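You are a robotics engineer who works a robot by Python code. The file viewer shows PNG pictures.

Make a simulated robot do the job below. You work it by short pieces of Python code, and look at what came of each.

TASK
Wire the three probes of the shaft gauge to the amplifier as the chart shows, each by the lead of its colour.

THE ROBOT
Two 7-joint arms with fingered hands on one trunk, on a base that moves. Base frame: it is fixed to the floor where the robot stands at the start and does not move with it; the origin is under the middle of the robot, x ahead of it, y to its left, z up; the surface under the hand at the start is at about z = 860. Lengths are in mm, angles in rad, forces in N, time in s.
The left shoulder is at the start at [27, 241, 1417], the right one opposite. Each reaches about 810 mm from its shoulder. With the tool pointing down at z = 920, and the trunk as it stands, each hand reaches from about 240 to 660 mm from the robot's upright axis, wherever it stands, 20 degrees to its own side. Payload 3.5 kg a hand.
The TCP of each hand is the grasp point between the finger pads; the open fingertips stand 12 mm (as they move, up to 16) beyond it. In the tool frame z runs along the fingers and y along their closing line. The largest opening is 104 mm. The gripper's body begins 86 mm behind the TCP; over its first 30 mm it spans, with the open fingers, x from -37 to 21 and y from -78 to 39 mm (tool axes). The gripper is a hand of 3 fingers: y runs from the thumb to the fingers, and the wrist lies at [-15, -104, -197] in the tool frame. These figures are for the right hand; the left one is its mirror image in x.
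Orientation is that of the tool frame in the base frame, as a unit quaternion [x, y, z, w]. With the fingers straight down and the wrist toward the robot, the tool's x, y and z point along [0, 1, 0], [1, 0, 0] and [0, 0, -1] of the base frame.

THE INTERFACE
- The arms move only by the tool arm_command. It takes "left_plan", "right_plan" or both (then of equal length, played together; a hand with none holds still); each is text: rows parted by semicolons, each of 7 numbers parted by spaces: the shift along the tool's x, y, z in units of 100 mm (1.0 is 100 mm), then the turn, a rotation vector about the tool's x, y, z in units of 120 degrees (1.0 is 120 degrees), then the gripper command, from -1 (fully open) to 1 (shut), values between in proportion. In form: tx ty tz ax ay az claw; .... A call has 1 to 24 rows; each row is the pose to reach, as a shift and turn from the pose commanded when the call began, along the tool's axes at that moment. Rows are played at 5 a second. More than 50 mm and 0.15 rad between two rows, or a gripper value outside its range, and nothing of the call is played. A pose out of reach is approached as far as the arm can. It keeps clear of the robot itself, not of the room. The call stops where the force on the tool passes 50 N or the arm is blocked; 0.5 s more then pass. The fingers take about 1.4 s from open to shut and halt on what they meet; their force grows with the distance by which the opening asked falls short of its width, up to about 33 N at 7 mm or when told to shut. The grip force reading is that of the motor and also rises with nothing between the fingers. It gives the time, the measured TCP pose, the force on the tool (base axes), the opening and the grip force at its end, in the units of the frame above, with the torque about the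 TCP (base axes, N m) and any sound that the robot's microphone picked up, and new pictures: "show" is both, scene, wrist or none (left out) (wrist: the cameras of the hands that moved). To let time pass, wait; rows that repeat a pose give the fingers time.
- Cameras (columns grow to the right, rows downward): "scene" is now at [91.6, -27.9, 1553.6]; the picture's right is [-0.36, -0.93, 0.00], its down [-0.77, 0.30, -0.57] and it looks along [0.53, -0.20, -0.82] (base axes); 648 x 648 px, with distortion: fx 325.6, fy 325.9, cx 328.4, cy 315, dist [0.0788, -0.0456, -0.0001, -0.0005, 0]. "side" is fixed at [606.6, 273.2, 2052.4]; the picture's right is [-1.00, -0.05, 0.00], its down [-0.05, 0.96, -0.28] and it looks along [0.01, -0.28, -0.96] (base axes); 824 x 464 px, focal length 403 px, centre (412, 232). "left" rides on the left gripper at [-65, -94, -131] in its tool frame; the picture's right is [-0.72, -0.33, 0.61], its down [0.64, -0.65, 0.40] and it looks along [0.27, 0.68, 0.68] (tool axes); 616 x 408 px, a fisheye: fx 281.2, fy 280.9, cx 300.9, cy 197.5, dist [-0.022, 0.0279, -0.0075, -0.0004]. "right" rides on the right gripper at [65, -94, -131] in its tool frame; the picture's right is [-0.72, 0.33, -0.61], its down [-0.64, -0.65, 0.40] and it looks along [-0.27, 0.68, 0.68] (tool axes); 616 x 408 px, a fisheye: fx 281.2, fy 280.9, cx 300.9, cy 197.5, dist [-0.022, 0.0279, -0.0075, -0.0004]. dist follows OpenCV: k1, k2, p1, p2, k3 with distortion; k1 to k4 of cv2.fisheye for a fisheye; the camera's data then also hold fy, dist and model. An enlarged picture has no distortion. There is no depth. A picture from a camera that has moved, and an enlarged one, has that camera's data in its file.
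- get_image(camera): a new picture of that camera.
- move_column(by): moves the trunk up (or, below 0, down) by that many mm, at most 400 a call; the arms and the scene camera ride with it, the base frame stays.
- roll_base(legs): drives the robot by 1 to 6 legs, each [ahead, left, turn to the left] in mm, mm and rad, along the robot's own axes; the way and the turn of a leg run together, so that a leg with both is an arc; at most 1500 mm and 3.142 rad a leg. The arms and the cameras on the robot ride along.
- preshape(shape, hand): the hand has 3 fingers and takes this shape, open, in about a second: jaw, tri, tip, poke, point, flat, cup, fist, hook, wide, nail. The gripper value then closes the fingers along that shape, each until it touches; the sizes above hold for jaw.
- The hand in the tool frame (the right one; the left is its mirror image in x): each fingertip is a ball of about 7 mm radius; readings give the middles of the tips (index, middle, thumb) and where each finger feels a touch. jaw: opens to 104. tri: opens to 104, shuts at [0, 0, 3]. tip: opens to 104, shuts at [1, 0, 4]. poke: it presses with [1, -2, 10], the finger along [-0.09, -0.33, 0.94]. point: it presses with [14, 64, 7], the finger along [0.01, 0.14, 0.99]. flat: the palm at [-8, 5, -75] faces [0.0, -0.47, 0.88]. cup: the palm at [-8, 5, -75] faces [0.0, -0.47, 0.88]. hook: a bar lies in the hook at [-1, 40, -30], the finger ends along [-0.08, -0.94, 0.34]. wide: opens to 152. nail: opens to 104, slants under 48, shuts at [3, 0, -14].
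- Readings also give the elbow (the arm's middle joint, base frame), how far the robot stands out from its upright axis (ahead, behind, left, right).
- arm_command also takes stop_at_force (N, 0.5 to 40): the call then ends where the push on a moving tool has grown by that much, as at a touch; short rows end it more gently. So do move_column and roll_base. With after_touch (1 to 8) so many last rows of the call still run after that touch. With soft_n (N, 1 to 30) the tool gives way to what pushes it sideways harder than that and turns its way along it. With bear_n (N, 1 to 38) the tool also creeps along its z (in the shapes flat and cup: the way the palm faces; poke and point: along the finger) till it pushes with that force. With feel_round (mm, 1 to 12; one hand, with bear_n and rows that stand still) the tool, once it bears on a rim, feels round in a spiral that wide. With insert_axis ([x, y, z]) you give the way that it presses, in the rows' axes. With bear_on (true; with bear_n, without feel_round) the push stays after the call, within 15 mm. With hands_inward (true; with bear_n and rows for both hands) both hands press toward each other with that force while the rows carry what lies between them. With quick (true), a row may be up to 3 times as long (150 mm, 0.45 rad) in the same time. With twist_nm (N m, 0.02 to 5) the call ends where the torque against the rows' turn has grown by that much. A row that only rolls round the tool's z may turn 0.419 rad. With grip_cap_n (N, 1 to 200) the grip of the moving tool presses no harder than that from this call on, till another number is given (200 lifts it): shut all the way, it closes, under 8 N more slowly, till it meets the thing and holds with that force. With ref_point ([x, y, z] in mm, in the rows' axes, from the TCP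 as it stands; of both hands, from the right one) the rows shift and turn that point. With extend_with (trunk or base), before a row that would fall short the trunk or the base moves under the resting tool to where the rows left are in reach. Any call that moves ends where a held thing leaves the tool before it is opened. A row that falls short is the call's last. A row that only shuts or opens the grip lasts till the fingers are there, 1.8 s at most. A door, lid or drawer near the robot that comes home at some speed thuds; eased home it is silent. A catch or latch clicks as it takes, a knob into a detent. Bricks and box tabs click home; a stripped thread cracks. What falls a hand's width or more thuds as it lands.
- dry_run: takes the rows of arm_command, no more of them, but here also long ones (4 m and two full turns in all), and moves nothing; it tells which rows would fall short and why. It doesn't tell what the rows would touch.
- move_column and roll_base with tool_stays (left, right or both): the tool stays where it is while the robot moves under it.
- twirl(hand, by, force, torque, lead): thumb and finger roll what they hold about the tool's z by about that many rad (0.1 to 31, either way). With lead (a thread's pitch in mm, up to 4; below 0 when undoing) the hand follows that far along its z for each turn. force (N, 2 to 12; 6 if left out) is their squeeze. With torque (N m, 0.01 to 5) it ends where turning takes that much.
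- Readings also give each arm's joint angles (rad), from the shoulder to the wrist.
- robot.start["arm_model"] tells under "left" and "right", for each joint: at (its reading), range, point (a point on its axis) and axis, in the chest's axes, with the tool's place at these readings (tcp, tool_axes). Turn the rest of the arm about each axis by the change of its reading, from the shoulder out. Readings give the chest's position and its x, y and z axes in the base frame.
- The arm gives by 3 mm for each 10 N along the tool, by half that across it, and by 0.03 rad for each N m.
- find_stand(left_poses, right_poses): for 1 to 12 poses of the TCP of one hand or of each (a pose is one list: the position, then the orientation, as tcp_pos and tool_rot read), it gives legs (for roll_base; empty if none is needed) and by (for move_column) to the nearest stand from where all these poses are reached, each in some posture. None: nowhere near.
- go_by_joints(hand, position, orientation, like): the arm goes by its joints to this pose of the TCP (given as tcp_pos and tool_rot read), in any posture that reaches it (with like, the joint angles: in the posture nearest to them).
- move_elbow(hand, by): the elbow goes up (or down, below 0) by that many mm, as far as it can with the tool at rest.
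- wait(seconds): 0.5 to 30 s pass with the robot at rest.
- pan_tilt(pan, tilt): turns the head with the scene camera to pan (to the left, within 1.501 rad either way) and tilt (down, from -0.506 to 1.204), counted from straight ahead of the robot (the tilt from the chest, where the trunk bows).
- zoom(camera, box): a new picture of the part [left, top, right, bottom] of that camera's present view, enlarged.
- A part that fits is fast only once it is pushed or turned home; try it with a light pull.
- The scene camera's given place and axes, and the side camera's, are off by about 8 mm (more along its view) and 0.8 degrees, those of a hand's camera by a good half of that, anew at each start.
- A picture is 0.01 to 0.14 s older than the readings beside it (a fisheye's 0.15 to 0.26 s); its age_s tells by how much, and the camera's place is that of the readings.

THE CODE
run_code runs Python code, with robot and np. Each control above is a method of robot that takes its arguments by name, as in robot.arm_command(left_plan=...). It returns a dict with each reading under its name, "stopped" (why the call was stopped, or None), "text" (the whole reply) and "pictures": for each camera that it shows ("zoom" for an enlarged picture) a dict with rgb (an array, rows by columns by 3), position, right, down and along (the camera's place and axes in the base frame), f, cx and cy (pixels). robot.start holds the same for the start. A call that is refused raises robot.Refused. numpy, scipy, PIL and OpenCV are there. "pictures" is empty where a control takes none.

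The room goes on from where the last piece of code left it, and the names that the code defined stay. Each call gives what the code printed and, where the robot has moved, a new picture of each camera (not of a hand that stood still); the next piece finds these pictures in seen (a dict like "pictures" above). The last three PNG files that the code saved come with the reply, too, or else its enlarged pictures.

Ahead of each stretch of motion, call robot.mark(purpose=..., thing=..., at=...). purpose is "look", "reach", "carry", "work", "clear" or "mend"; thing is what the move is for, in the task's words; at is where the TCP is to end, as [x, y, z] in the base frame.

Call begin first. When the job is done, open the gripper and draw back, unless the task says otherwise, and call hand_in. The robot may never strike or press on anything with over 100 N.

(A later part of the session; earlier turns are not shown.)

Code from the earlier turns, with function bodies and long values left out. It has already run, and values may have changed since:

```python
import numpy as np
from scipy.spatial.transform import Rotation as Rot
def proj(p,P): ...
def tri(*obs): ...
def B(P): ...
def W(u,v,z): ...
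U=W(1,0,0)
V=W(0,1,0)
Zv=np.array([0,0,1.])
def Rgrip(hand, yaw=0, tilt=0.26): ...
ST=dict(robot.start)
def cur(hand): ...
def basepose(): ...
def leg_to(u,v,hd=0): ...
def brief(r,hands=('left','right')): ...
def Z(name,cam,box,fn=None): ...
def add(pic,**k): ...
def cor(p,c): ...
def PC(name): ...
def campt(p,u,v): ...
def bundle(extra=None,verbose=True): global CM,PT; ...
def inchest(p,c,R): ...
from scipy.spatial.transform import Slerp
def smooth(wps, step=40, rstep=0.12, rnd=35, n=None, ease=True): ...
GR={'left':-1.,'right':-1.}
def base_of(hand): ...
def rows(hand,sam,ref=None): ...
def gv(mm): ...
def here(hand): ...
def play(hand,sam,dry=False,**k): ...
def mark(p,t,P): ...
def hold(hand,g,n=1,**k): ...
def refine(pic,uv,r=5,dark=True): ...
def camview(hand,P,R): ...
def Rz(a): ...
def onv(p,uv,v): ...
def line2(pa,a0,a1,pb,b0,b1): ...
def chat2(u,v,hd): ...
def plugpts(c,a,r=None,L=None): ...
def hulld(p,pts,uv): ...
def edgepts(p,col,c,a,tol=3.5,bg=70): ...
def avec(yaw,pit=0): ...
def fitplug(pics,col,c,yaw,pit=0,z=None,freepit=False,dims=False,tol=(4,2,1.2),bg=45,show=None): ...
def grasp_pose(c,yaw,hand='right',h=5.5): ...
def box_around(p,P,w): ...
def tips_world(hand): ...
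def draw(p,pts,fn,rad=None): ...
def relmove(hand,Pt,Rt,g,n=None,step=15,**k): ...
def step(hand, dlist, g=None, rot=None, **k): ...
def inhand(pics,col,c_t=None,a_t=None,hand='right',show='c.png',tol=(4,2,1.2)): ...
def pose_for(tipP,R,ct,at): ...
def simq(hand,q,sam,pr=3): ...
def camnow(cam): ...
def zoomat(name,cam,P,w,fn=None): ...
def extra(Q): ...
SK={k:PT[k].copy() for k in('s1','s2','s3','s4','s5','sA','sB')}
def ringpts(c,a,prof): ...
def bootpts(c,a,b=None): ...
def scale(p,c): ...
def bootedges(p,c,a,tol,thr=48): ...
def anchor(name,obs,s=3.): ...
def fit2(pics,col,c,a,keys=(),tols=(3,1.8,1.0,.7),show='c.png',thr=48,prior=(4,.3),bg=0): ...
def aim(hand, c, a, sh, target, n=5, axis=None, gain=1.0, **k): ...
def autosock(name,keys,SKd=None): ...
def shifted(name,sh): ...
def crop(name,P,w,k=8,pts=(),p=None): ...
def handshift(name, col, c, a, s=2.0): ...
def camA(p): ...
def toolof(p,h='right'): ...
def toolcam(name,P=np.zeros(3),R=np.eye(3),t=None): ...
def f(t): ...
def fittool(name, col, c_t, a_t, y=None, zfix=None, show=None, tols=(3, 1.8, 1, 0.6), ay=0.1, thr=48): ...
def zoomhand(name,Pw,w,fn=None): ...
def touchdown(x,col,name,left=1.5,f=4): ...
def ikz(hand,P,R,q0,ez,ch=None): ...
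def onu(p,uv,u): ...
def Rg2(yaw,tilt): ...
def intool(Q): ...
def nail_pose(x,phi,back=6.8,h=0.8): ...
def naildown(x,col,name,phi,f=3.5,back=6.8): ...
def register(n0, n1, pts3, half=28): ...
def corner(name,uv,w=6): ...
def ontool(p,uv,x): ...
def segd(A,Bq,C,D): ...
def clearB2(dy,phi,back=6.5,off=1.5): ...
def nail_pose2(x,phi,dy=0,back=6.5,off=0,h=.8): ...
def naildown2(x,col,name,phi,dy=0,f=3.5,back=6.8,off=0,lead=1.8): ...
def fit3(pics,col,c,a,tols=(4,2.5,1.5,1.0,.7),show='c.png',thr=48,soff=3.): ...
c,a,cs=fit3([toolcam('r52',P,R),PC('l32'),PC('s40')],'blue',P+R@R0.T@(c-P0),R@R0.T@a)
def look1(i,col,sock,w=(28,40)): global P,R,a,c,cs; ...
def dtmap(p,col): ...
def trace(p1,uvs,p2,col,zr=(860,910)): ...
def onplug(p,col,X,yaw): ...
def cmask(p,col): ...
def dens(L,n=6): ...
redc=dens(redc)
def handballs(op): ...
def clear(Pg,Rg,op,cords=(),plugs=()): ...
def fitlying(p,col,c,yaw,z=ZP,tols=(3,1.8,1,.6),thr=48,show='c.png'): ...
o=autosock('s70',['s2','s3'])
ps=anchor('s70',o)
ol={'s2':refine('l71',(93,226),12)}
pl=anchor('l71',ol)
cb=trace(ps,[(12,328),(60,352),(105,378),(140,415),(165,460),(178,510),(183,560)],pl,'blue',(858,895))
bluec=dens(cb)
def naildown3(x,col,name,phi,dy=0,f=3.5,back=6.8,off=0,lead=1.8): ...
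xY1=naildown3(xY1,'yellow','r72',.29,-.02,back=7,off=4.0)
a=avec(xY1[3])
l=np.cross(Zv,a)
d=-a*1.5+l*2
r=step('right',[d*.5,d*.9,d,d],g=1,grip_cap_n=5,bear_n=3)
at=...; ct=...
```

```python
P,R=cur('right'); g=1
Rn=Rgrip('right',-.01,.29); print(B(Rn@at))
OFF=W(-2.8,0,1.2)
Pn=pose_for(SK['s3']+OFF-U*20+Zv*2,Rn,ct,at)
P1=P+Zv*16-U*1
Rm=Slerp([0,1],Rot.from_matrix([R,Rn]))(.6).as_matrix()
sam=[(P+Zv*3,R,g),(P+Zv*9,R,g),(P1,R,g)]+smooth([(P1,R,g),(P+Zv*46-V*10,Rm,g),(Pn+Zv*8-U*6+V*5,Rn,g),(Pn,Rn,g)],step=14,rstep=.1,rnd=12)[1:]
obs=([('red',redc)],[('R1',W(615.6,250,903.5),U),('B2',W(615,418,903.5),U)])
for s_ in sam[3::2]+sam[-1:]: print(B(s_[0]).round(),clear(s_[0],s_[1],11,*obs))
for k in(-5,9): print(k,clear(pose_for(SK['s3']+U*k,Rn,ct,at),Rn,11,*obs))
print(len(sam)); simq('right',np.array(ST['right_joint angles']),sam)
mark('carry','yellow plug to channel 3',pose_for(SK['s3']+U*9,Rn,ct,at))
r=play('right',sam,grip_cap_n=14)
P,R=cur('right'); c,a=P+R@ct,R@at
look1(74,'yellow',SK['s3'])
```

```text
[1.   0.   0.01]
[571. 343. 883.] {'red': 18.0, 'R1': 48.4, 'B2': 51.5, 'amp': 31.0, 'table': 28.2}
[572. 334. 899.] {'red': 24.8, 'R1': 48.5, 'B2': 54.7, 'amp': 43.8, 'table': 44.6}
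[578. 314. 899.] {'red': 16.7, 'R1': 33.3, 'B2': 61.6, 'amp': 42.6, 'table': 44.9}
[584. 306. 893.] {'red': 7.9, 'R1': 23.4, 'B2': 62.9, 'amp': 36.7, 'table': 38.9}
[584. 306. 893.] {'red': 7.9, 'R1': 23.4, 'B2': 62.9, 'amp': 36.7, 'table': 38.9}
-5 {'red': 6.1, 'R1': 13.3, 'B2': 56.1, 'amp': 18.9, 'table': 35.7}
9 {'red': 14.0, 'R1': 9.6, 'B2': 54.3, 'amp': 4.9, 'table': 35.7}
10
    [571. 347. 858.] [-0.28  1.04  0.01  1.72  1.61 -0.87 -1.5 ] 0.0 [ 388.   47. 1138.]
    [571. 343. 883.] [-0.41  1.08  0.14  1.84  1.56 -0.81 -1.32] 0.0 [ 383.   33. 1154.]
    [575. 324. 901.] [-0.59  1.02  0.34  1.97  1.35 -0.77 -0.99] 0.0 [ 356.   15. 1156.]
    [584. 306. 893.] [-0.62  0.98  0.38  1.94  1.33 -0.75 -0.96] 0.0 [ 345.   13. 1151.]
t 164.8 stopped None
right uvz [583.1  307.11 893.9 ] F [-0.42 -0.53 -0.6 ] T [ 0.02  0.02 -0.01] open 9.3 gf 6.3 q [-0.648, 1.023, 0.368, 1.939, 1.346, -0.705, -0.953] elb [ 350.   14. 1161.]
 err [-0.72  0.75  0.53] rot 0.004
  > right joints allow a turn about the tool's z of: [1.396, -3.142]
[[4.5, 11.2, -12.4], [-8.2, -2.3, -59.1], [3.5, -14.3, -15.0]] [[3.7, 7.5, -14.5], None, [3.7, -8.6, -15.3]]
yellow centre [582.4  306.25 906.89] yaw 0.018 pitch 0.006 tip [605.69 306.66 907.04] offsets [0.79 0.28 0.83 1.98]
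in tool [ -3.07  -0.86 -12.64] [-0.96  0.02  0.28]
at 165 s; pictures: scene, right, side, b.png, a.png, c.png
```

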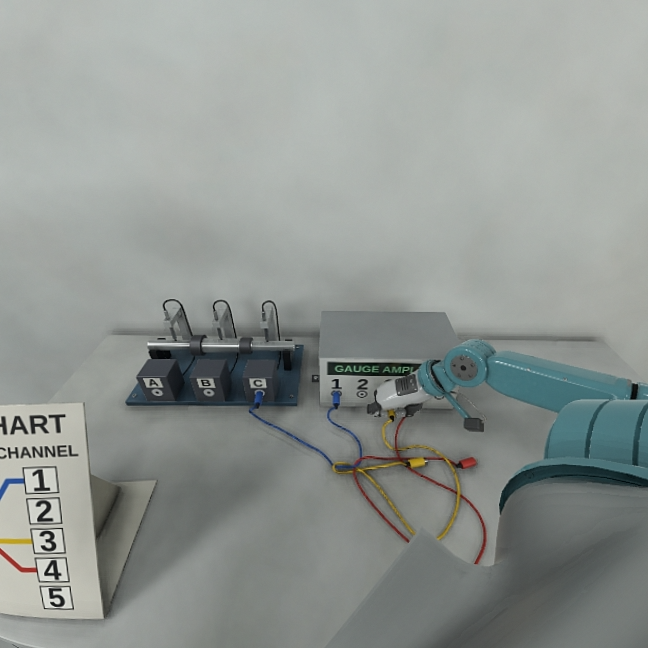

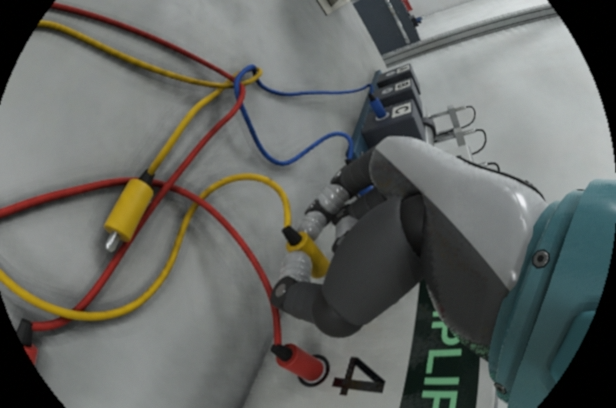

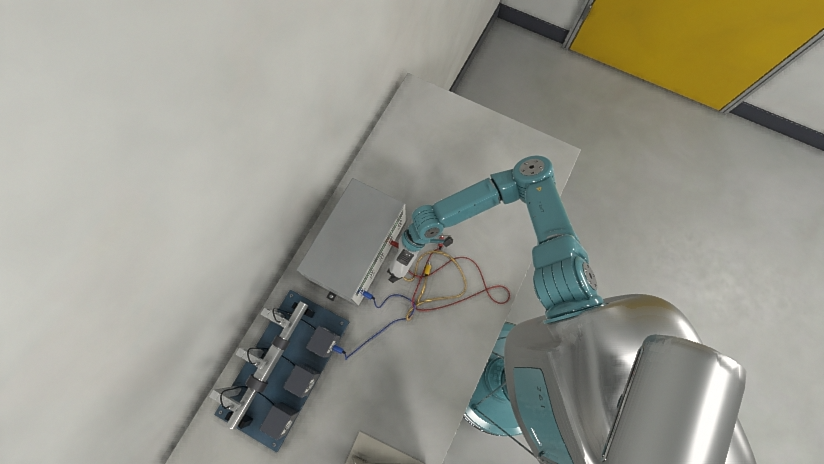

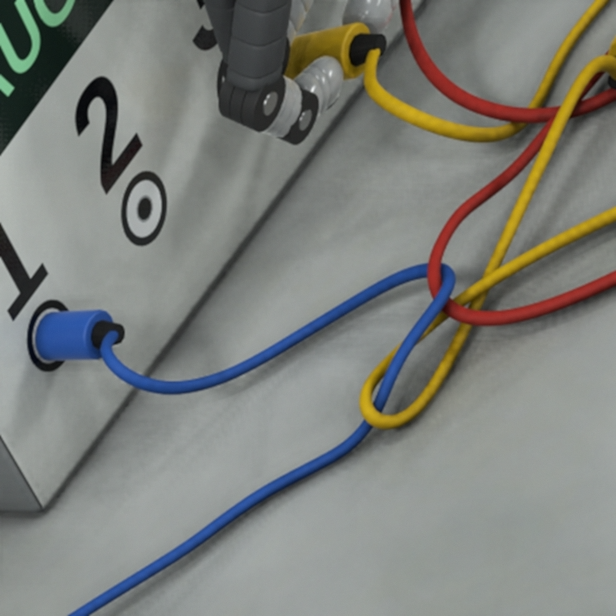

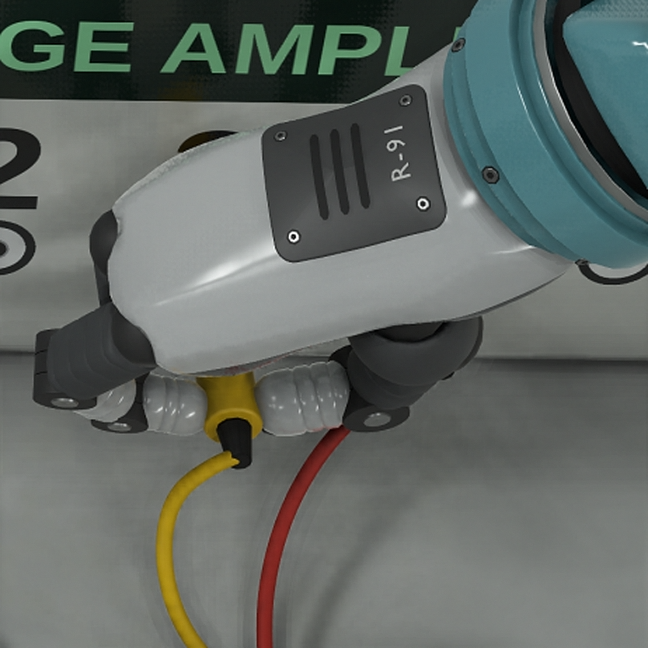

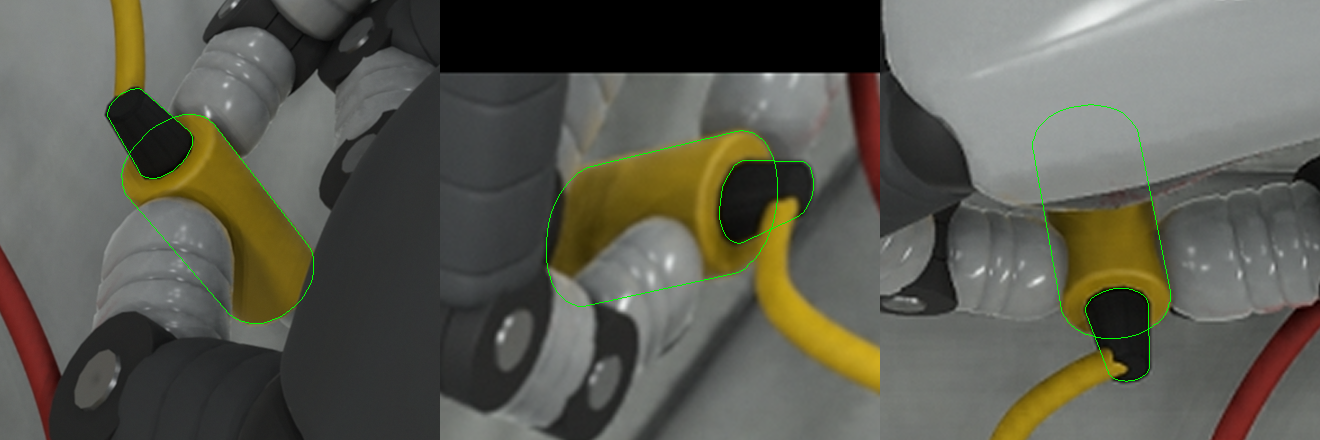

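```python
def camoff(name_new,cs_cam,name_old): 
    p=dict(PC(name_new)); p['position']=p['position']+(cs_cam['position']-PC(name_old)['position']); return p
def sock3(i):
    zoomat('s%db'%i,'scene',SK['s2'],20); ph=camoff('s%db'%i,cs[2],'s%d'%i)
    oh=refine('s%db'%i,refine('s%db'%i,proj(PC('s%db'%i),SK['s2']),22),20)
    ol=refine('l%d'%i,refine('l%d'%i,proj(PC('l%d'%i),SK['s2'])+[-3,-3],15),12)
    d=SK['s3']-SK['s2']; obs=[(dict(ph,position=ph['position']+d),*oh),(dict(cs[1],position=cs[1]['position']+d),*ol)]
    prr=zoomhand('r%db'%i,W(620,250,903.5),42)
    x=fitlying(prr,'red',W(613,250,904),0,z=904.5,tols=(5,3,1.8,1,.6),show='a.png'); o4=proj(prr,x[:3]+avec(x[3])*14.3)
    obs.append((dict(prr,position=prr['position']+SK['s3']-SK['s4']),*o4))
    for sel in((0,1),(0,2),(1,2),(0,1,2)):
        S,e=tri(*[obs[j] for j in sel]); print(sel,B(S),e,'tip-socket',B(c+a*23.3-S))
    return S
S3=sock3(74)
```

```text
red [612.41 249.73 904.5 ] yaw 0.026
(0, 1) [626.22 305.67 905.25] [0.0, 0.0] tip-socket [-20.53   0.98   1.78]
(0, 2) [626.26 305.83 904.89] [0.3, 0.3] tip-socket [-20.56   0.82   2.15]
(1, 2) [625.7  305.93 905.28] [0.2, 0.2] tip-socket [-20.01   0.73   1.76]
(0, 1, 2) [625.97 305.81 905.24] [0.2, 0.1, 0.4] tip-socket [-20.27   0.84   1.8 ]
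at 165 s; pictures: a.png
```

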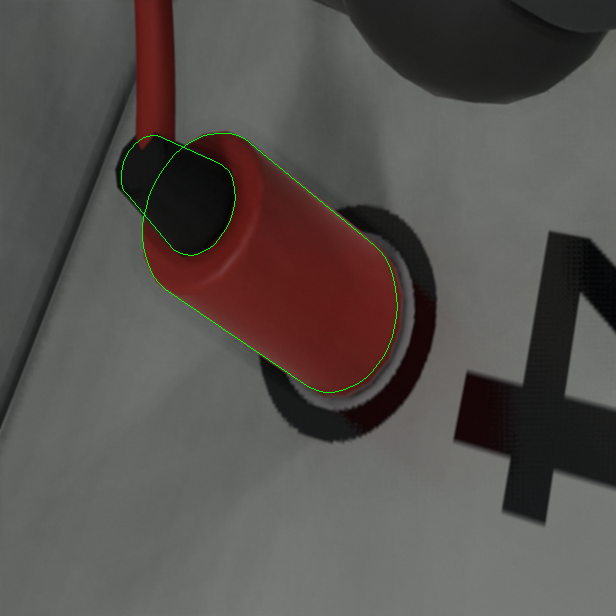

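```python
d=-V*1.1-Zv*1.8
r=step('right',[U*k+d*min(1,k/12) for k in(3,8,13,16)],stop_at_force=4,grip_cap_n=25)
look1(75,'yellow',SK['s3']); S3=sock3(75)
```

```text
t 165.9 stopped None
right uvz [598.48 306.57 892.6 ] F [ 0.49 -0.1  -0.2 ] T [-0.01  0.    0.01] open 7.8 gf 11.1 q [-0.595, 1.047, 0.335, 1.874, 1.4, -0.705, -1.002] elb [ 359.   15. 1161.]
 err [-0.62  0.57  0.5 ] rot 0.0
  > right joints allow a turn about the tool's z of: [1.396, -2.967]
[[3.6, 10.7, -13.8], [-8.2, -2.3, -59.1], [3.5, -14.3, -15.0]] [[2.7, 5.4, -13.2], None, [3.6, -7.2, -14.0]]
yellow centre [597.77 304.91 905.68] yaw -0.017 pitch 0.029 tip [621.06 304.5  906.34] offsets [-1.85 -0.34 -0.11  1.39]
in tool [ -3.11  -1.67 -12.72] [-0.97 -0.01  0.26]
red [616.92 252.47 904.5 ] yaw 0.023
(0, 1) [625.78 307.26 907.54] [0.8, 0.8] tip-socket [-4.72 -2.76 -1.2 ]
(0, 2) [623.43 306.95 909.62] [0.3, 0.3] tip-socket [-2.37 -2.44 -3.27]
(1, 2) [626.46 307.56 907.79] [0.0, 0.0] tip-socket [-5.4  -3.06 -1.45]
(0, 1, 2) [625.7  307.36 907.85] [0.9, 0.7, 0.4] tip-socket [-4.64 -2.86 -1.5 ]
at 166 s; pictures: scene, right, side, b.png, c.png, a.png
```

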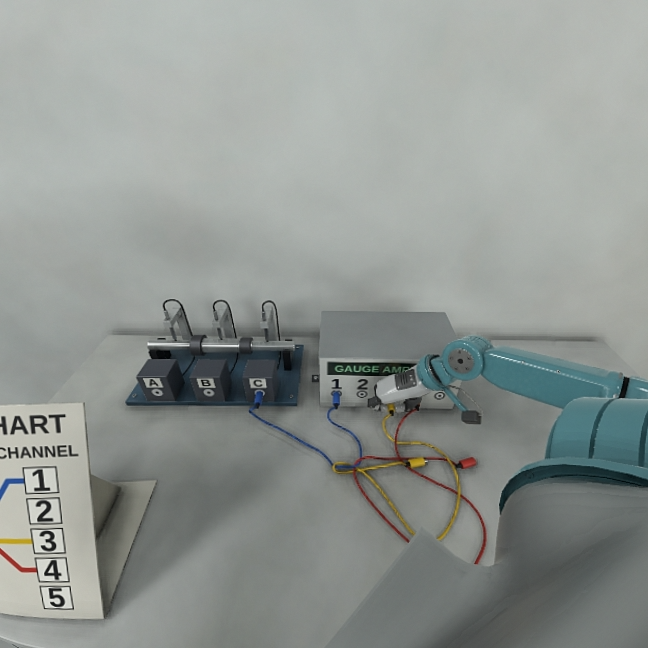

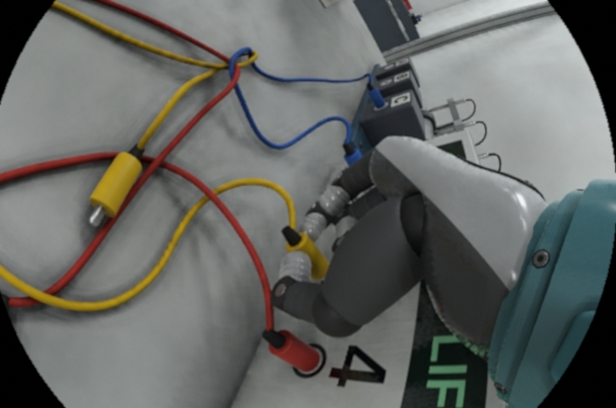

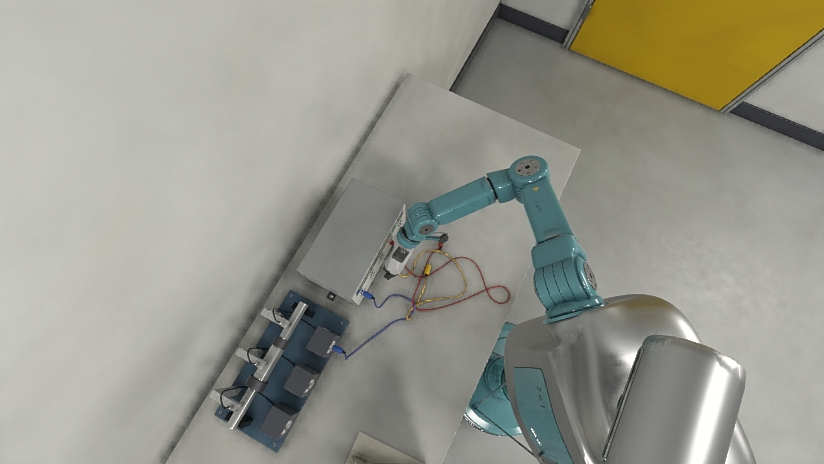

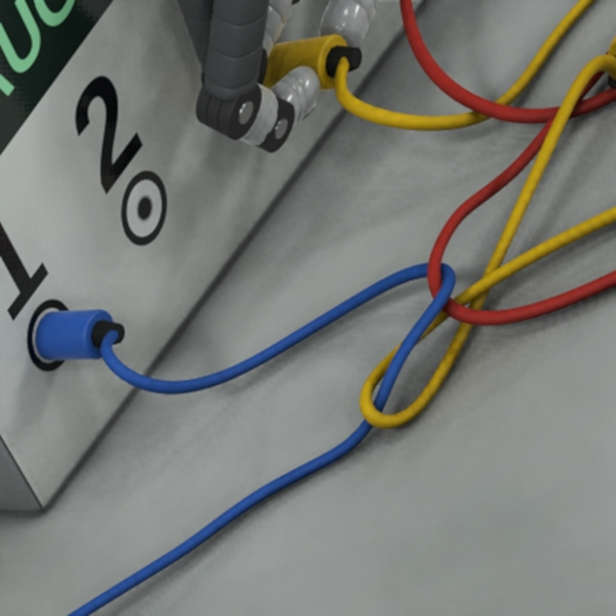

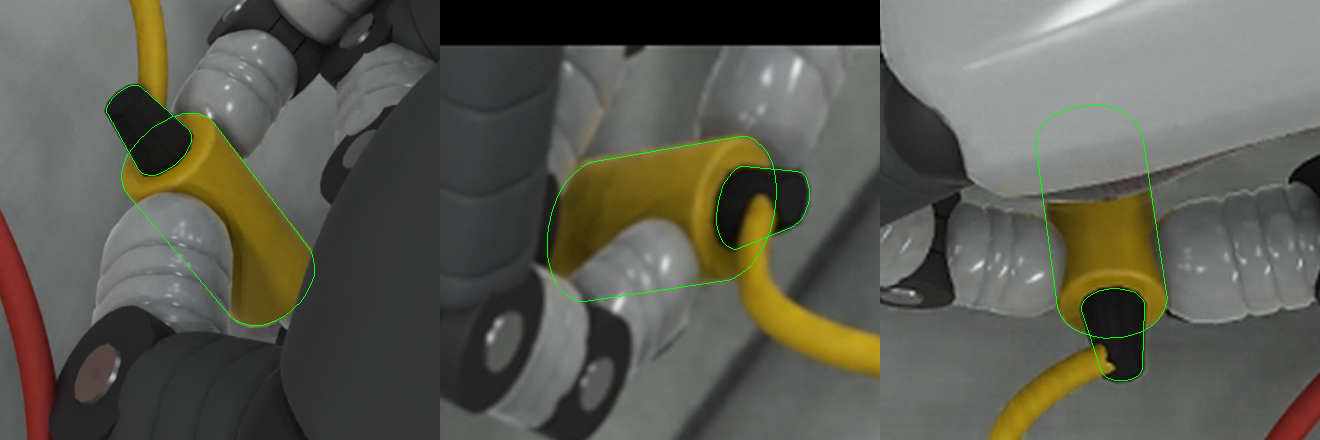

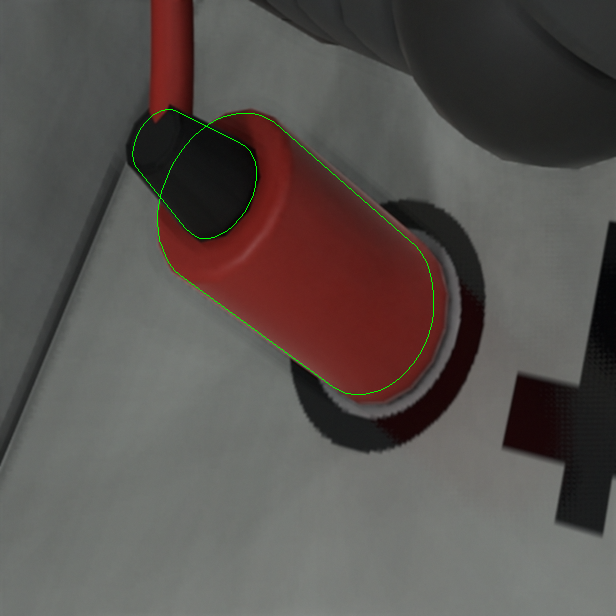

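```python
def sock3(i):
    zoomat('s%db'%i,'scene',SK['s2'],20); ph=camoff('s%db'%i,cs[2],'s%d'%i)
    oh=refine('s%db'%i,refine('s%db'%i,proj(PC('s%db'%i),SK['s2']),22),20)
    ol=refine('l%d'%i,refine('l%d'%i,proj(PC('l%d'%i),SK['s2'])+[-3,-3],15),12)
    d=SK['s3']-SK['s2']; obs=[(dict(ph,position=ph['position']+d),*oh),(dict(cs[1],position=cs[1]['position']+d),*ol)]
    prr=zoomhand('r%db'%i,W(620,250,903.5),42)
    c4,a4,_=fit3([prr],'red',W(612,251,906),U,show='a.png',tols=(5,3,2,1.2,.8,.6)); f4=c4+a4*14.3; o4=proj(prr,f4); print('right alone',B(c+a*23.3-(f4+SK['s3']-SK['s4'])))
    obs.append((dict(prr,position=prr['position']+SK['s3']-SK['s4']),*o4))
    for sel in((0,1),(0,2),(1,2),(0,1,2)):
        S,e=tri(*[obs[j] for j in sel]); print(sel,B(S),e,'tip-socket',B(c+a*23.3-S))
    return S
look1(76,'yellow',SK['s3']); S3=sock3(76)
```

```text
[[3.6, 10.7, -13.8], [-8.2, -2.3, -59.1], [3.5, -14.3, -15.0]] [[2.7, 5.4, -13.2], None, [3.6, -7.2, -14.0]]
yellow centre [597.74 304.88 905.71] yaw -0.017 pitch 0.028 tip [621.03 304.49 906.37] offsets [-1.81 -0.4  -0.06  1.4 ]
in tool [ -3.09  -1.69 -12.76] [-0.97 -0.01  0.26]
red centre [613.46 251.32 908.07] yaw 0.02 pitch 0.03 tip [636.75 251.79 908.77] offsets []
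right alone [-6.48 -3.12 -2.14]
(0, 1) [625.75 307.21 907.55] [0.8, 0.8] tip-socket [-4.72 -2.72 -1.19]
(0, 2) [622.42 306.8  911.35] [0.8, 0.8] tip-socket [-1.39 -2.32 -4.99]
(1, 2) [626.95 307.45 908.21] [0.6, 0.6] tip-socket [-5.91 -2.97 -1.84]
(0, 1, 2) [625.77 307.32 908.31] [1.2, 0.6, 1.2] tip-socket [-4.74 -2.84 -1.94]
at 166 s; pictures: b.png, c.png, a.png
```

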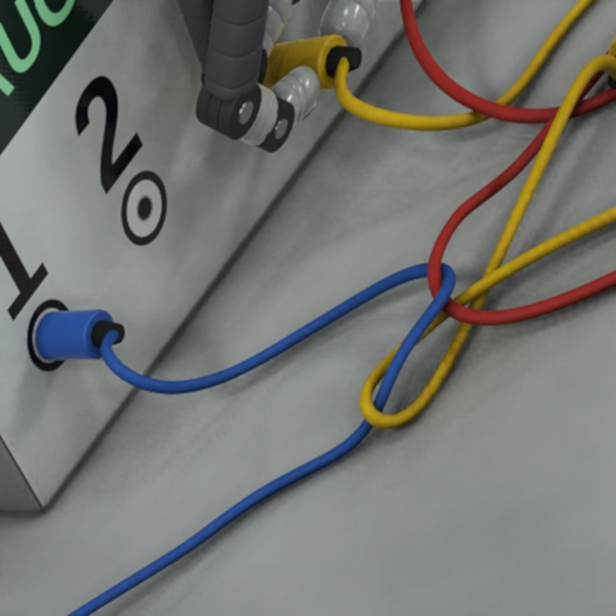

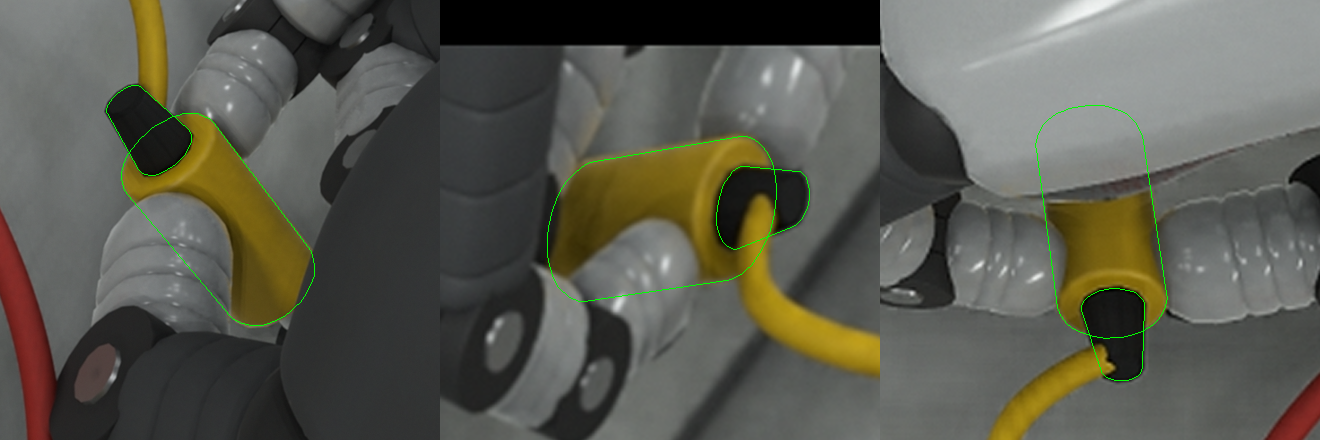

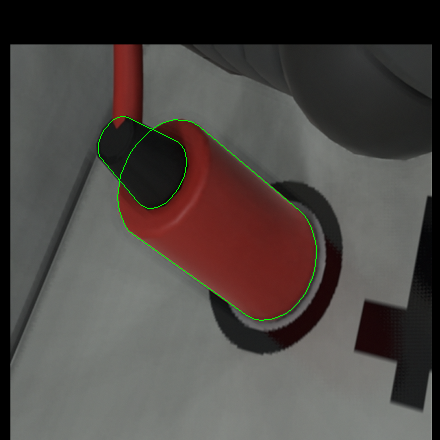

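```python
d=V*2.6+Zv*1.5
r=step('right',[U*1+d*.6,U*2+d],stop_at_force=4)
look1(77,'yellow',SK['s3']); S3=sock3(77); e=B(c+a*23.3-S3)
if abs(e[1])<1.6 and abs(e[2])<1.6:
    d=-(V*e[1]+Zv*e[2])*.8
    mark('work','yellow plug into channel 3',P+U*12)
    r=step('right',[U*k+d*min(1,k/2) for k in(1,2.5,4,5.5,7,8.5,10,11.5)],stop_at_force=3.5)
    look1(78,'yellow',SK['s3']); S3=sock3(78)
```

```text
t 166.8 stopped None
right uvz [601.22 307.31 891.9 ] F [0.14 0.18 0.3 ] T [0.02 0.01 0.01] open 7.8 gf 10.9 q [-0.579, 1.054, 0.321, 1.869, 1.398, -0.705, -0.995] elb [ 367.   19. 1160.]
 err [ 0.75 -1.87 -2.2 ] rot 0.0
  > right joints allow a turn about the tool's z of: [1.396, -2.967]
[[3.6, 10.7, -13.8], [-8.2, -2.3, -59.1], [3.5, -14.3, -15.0]] [[3.5, 5.3, -13.8], None, [2.9, -8.0, -13.5]]
yellow centre [600.81 305.89 904.74] yaw -0.014 pitch 0.03 tip [624.09 305.56 905.44] offsets [0.05 0.76 0.7  1.65]
in tool [ -3.31  -1.41 -12.41] [-0.97 -0.01  0.26]
red centre [612.47 249.67 905.79] yaw 0.018 pitch 0.03 tip [635.76 250.09 906.5 ] offsets []
right alone [-2.43 -0.37 -0.8 ]
(0, 1) [626.84 305.78 905.25] [0.2, 0.2] tip-socket [-2.75 -0.22  0.18]
(0, 2) [625.38 305.76 906.89] [0.2, 0.2] tip-socket [-1.28 -0.2  -1.46]
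(1, 2) [626.97 306.04 905.62] [0.2, 0.2] tip-socket [-2.88 -0.48 -0.18]
(0, 1, 2) [626.68 305.94 905.64] [0.4, 0.2, 0.4] tip-socket [-2.59 -0.38 -0.2 ]
t 168.4 stopped stopped in row 6 (right hand): the force on the tool changed by as much as was asked; the commanded pose now lies on the row's line, as far along as the tool got
right uvz [606.91 307.43 893.  ] F [ 0.48 -0.55  0.2 ] T [ 0.01  0.03 -0.01] open 8.1 gf 21.7 q [-0.56, 1.061, 0.312, 1.854, 1.41, -0.709, -1.004] elb [ 367.   18. 1159.]
 err [-5.82 -0.18  0.94] rot 0.003
  > right joints allow a turn about the tool's z of: [1.571, -2.967]
  > stopped in row 6 (right hand): the force on the tool changed by as much as was asked; the commanded pose now lies on the row's line, as far along as the tool got
[[4.7, 10.2, -13.6], [-8.2, -2.3, -59.1], [3.6, -13.3, -15.6]] [[3.7, 5.4, -13.3], None, [2.4, -8.2, -14.9]]
yellow centre [605.61 306.04 906.22] yaw -0.0 pitch -0.007 tip [628.91 306.03 906.05] offsets [ 0.27 -0.24  0.88  1.31]
in tool [ -2.59  -1.37 -13.03] [-0.96  0.    0.3 ]
red centre [612.32 249.81 905.89] yaw 0.02 pitch 0.03 tip [635.6  250.27 906.59] offsets []
right alone [ 2.54 -0.07 -0.28]
(0, 1) [626.39 305.72 905.94] [0.0, 0.0] tip-socket [2.52 0.31 0.11]
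(0, 2) [625.48 305.85 907.01] [0.0, 0.0] tip-socket [ 3.42  0.17 -0.95]
(1, 2) [626.11 306.01 906.28] [0.2, 0.2] tip-socket [ 2.79  0.01 -0.23]
(0, 1, 2) [626.12 305.92 906.28] [0.2, 0.2, 0.2] tip-socket [ 2.78  0.11 -0.22]
at 168 s; pictures: scene, right, side, b.png, c.png, a.png
```

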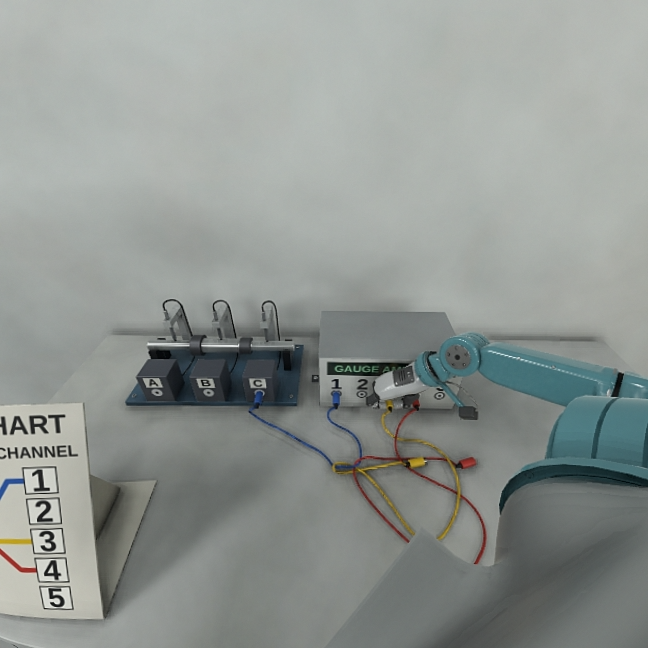

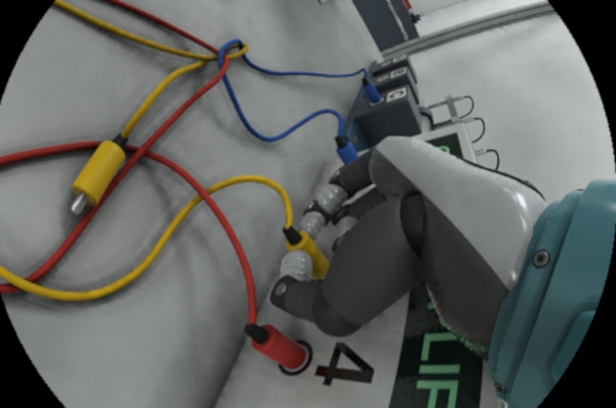

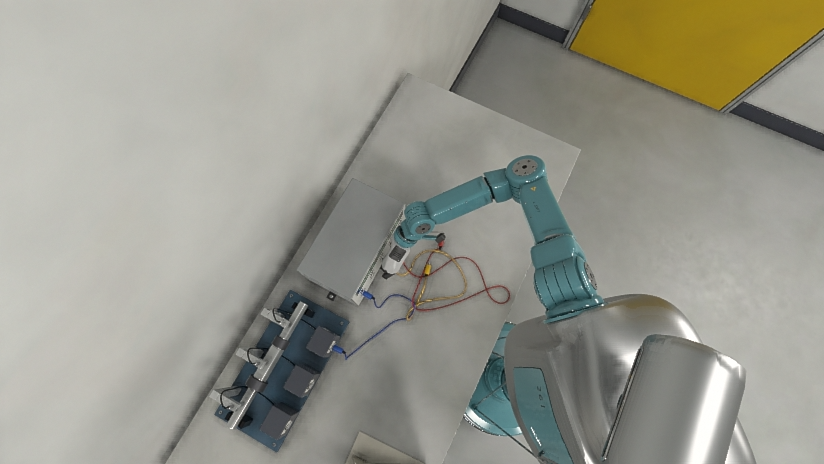

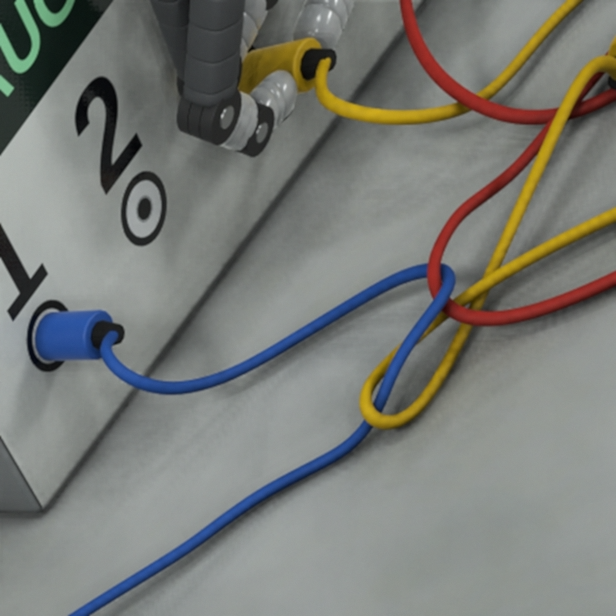

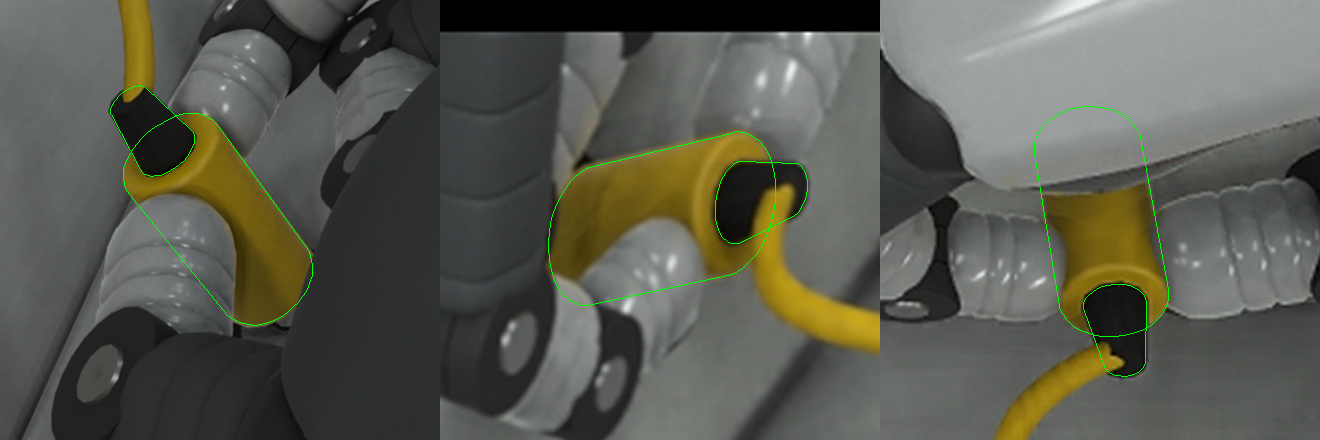

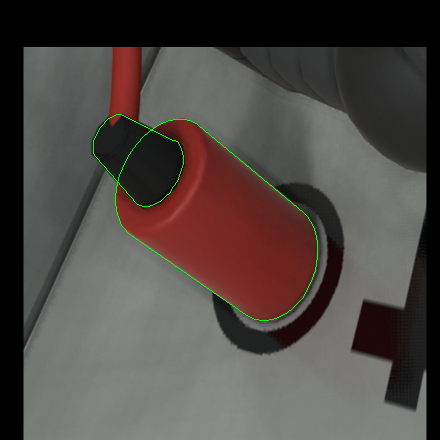

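```python
r=step('right',[U*k-V*k*.1 for k in np.arange(1.5,21.1,1.5)],stop_at_force=20)
look1(79,'yellow',SK['s3']); S3=sock3(79)
```

```text
t 171.8 stopped stopped in row 14 (right hand): the force on the tool changed by as much as was asked; the commanded pose now lies on the row's line, as far along as the tool got
right uvz [614.12 307.82 890.8 ] F [-3.84 -1.47  2.9 ] T [ 0.04 -0.03 -0.02] open 7.9 gf 24.9 q [-0.51, 1.077, 0.276, 1.803, 1.459, -0.724, -1.049] elb [ 376.   23. 1160.]
 err [-13.79   2.49  -2.2 ] rot 0.014
  > right joints allow a turn about the tool's z of: [1.571, -2.793]
  > heard: snap
  > stopped in row 14 (right hand): the force on the tool changed by as much as was asked; the commanded pose now lies on the row's line, as far along as the tool got
[[4.1, 10.2, -14.3], [-8.2, -2.3, -59.1], [3.9, -13.7, -16.3]] [[3.4, 5.6, -14.1], None, [4.2, -7.4, -15.9]]
yellow centre [611.77 306.7  905.27] yaw -0.001 pitch 0.022 tip [635.07 306.68 905.79] offsets [1.77 1.28 0.35 2.2 ]
in tool [ -1.77  -1.17 -14.55] [-0.97 -0.    0.26]
red centre [611.54 250.62 905.61] yaw 0.018 pitch 0.028 tip [634.83 251.04 906.26] offsets []
right alone [ 9.48 -0.2  -0.23]
(0, 1) [625.88 306.16 905.19] [0.0, 0.0] tip-socket [9.19 0.51 0.6 ]
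(0, 2) [624.05 306.42 907.3 ] [0.0, 0.0] tip-socket [11.02  0.26 -1.52]
(1, 2) [625.32 306.78 905.84] [0.3, 0.3] tip-socket [ 9.74 -0.1  -0.05]
(0, 1, 2) [625.35 306.57 905.83] [0.3, 0.3, 0.4] tip-socket [ 9.72  0.1  -0.04]
at 173 s; pictures: scene, right, side, b.png, c.png, a.png
```

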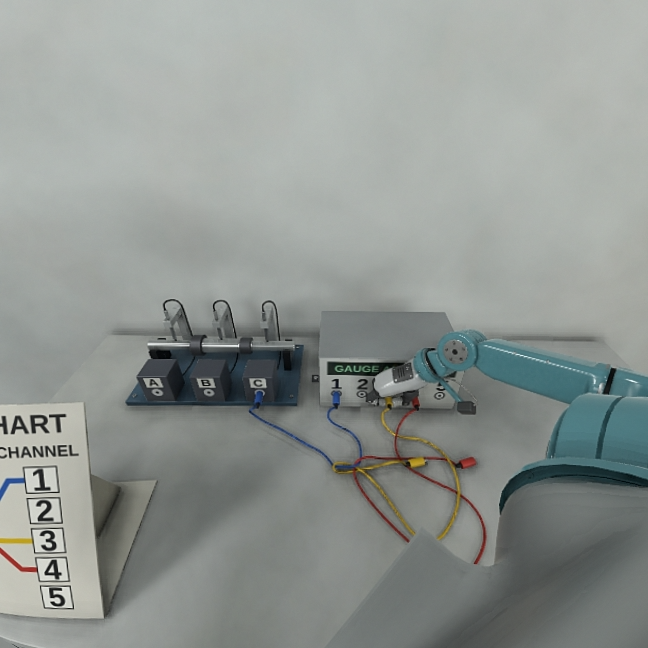

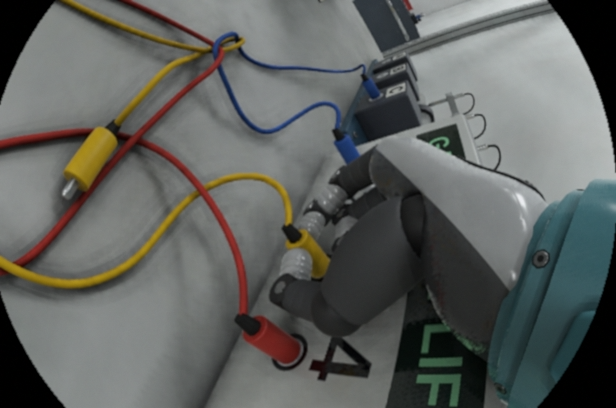

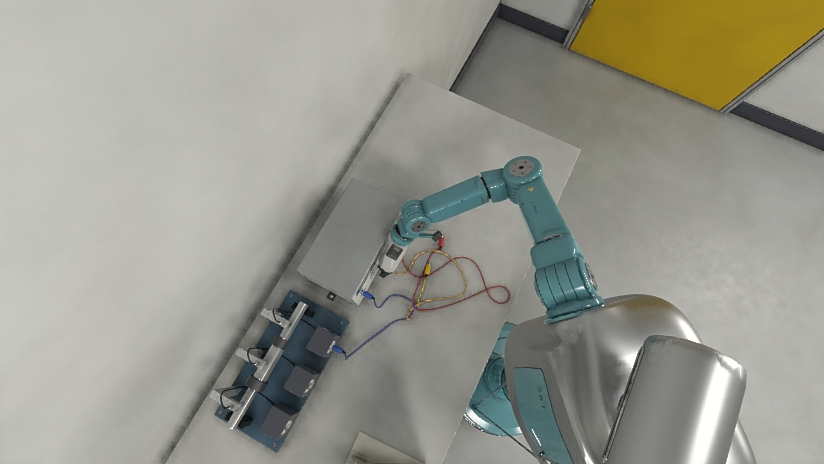

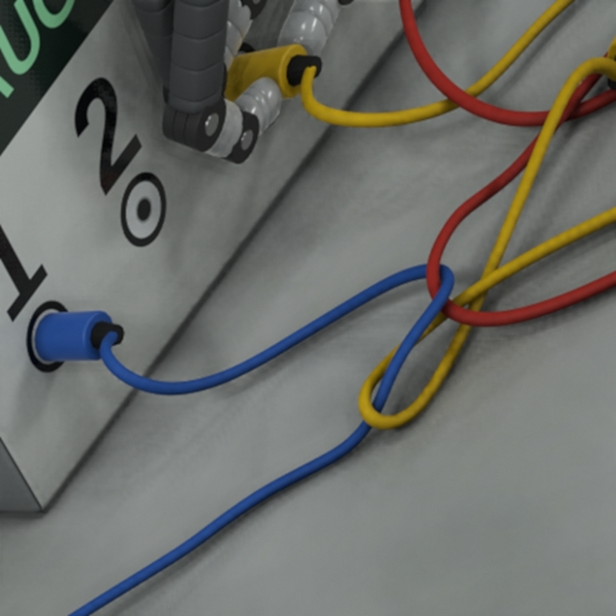

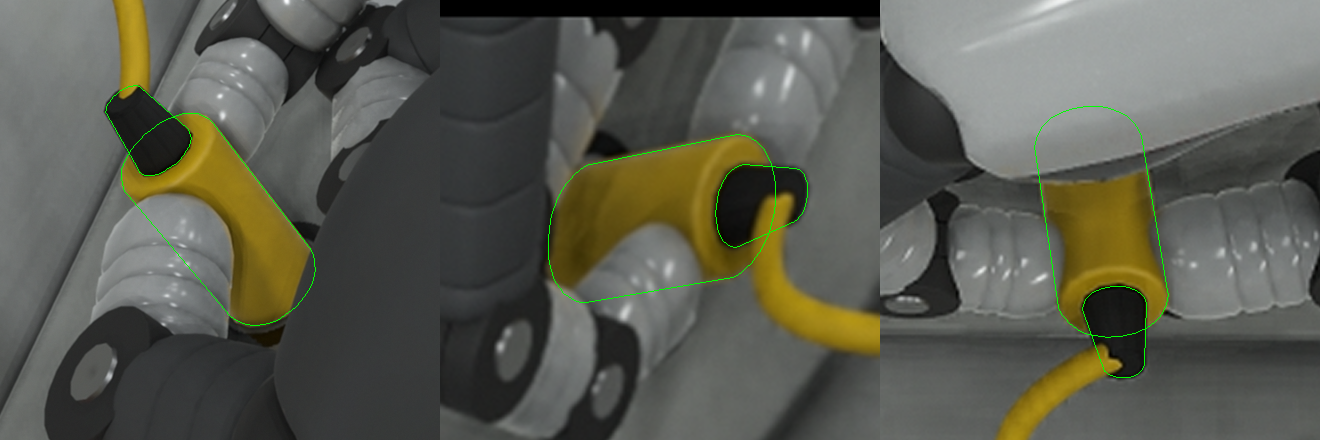

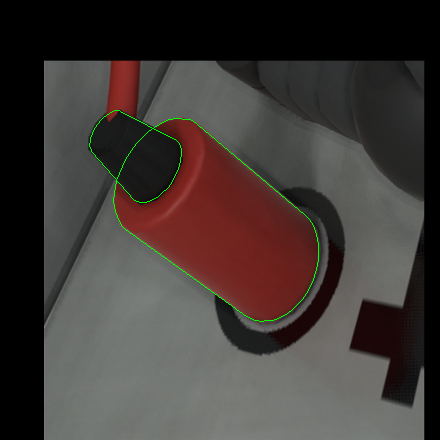

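```python
r=step('right',[-U*k+Zv*k*.2 for k in(2,3.5,4.5,4.5,4.5)])
look1(80,'yellow',SK['s3']); S3=sock3(80)
zoomat('s81','scene',W(500,230,867),48,'a.png'); Z('d18','side',[400,220,475,300],'b.png'); P,R=cur('right'); pr=zoomhand('r81',W(505,235,866),100,'c.png')
```

```text
t 174.4 stopped None
right uvz [612.54 307.42 891.8 ] F [ 3.01  0.41 -0.6 ] T [0.03 0.06 0.01] open 7.6 gf 24.6 q [-0.524, 1.075, 0.288, 1.815, 1.45, -0.723, -1.038] elb [ 375.   24. 1162.]
 err [ 2.92 -0.41  0.1 ] rot 0.003
  > right joints allow a turn about the tool's z of: [1.571, -2.967]
[[2.6, 9.8, -12.4], [-8.2, -2.3, -59.1], [3.8, -12.6, -16.2]] [[2.6, 6.8, -13.1], None, [3.0, -8.0, -14.5]]
yellow centre [611.79 306.25 905.55] yaw -0.003 pitch 0.017 tip [635.09 306.18 905.96] offsets [ 1.24 -1.56  0.89  2.08]
in tool [ -3.07  -1.19 -13.42] [-0.97 -0.    0.26]
red centre [611.64 250.2  905.62] yaw 0.017 pitch 0.024 tip [634.93 250.59 906.18] offsets []
right alone [ 9.4  -0.26 -0.02]
(0, 1) [626.02 305.52 905.24] [0.0, 0.0] tip-socket [9.07 0.66 0.72]
(0, 2) [623.94 305.86 907.53] [0.1, 0.1] tip-socket [11.14  0.32 -1.58]
(1, 2) [625.2  306.27 905.98] [0.3, 0.3] tip-socket [ 9.88 -0.09 -0.03]
(0, 1, 2) [625.32 306.02 905.96] [0.4, 0.3, 0.4] tip-socket [ 9.77  0.16 -0.01]
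at 174 s; pictures: scene, side, a.png, b.png, c.png
```

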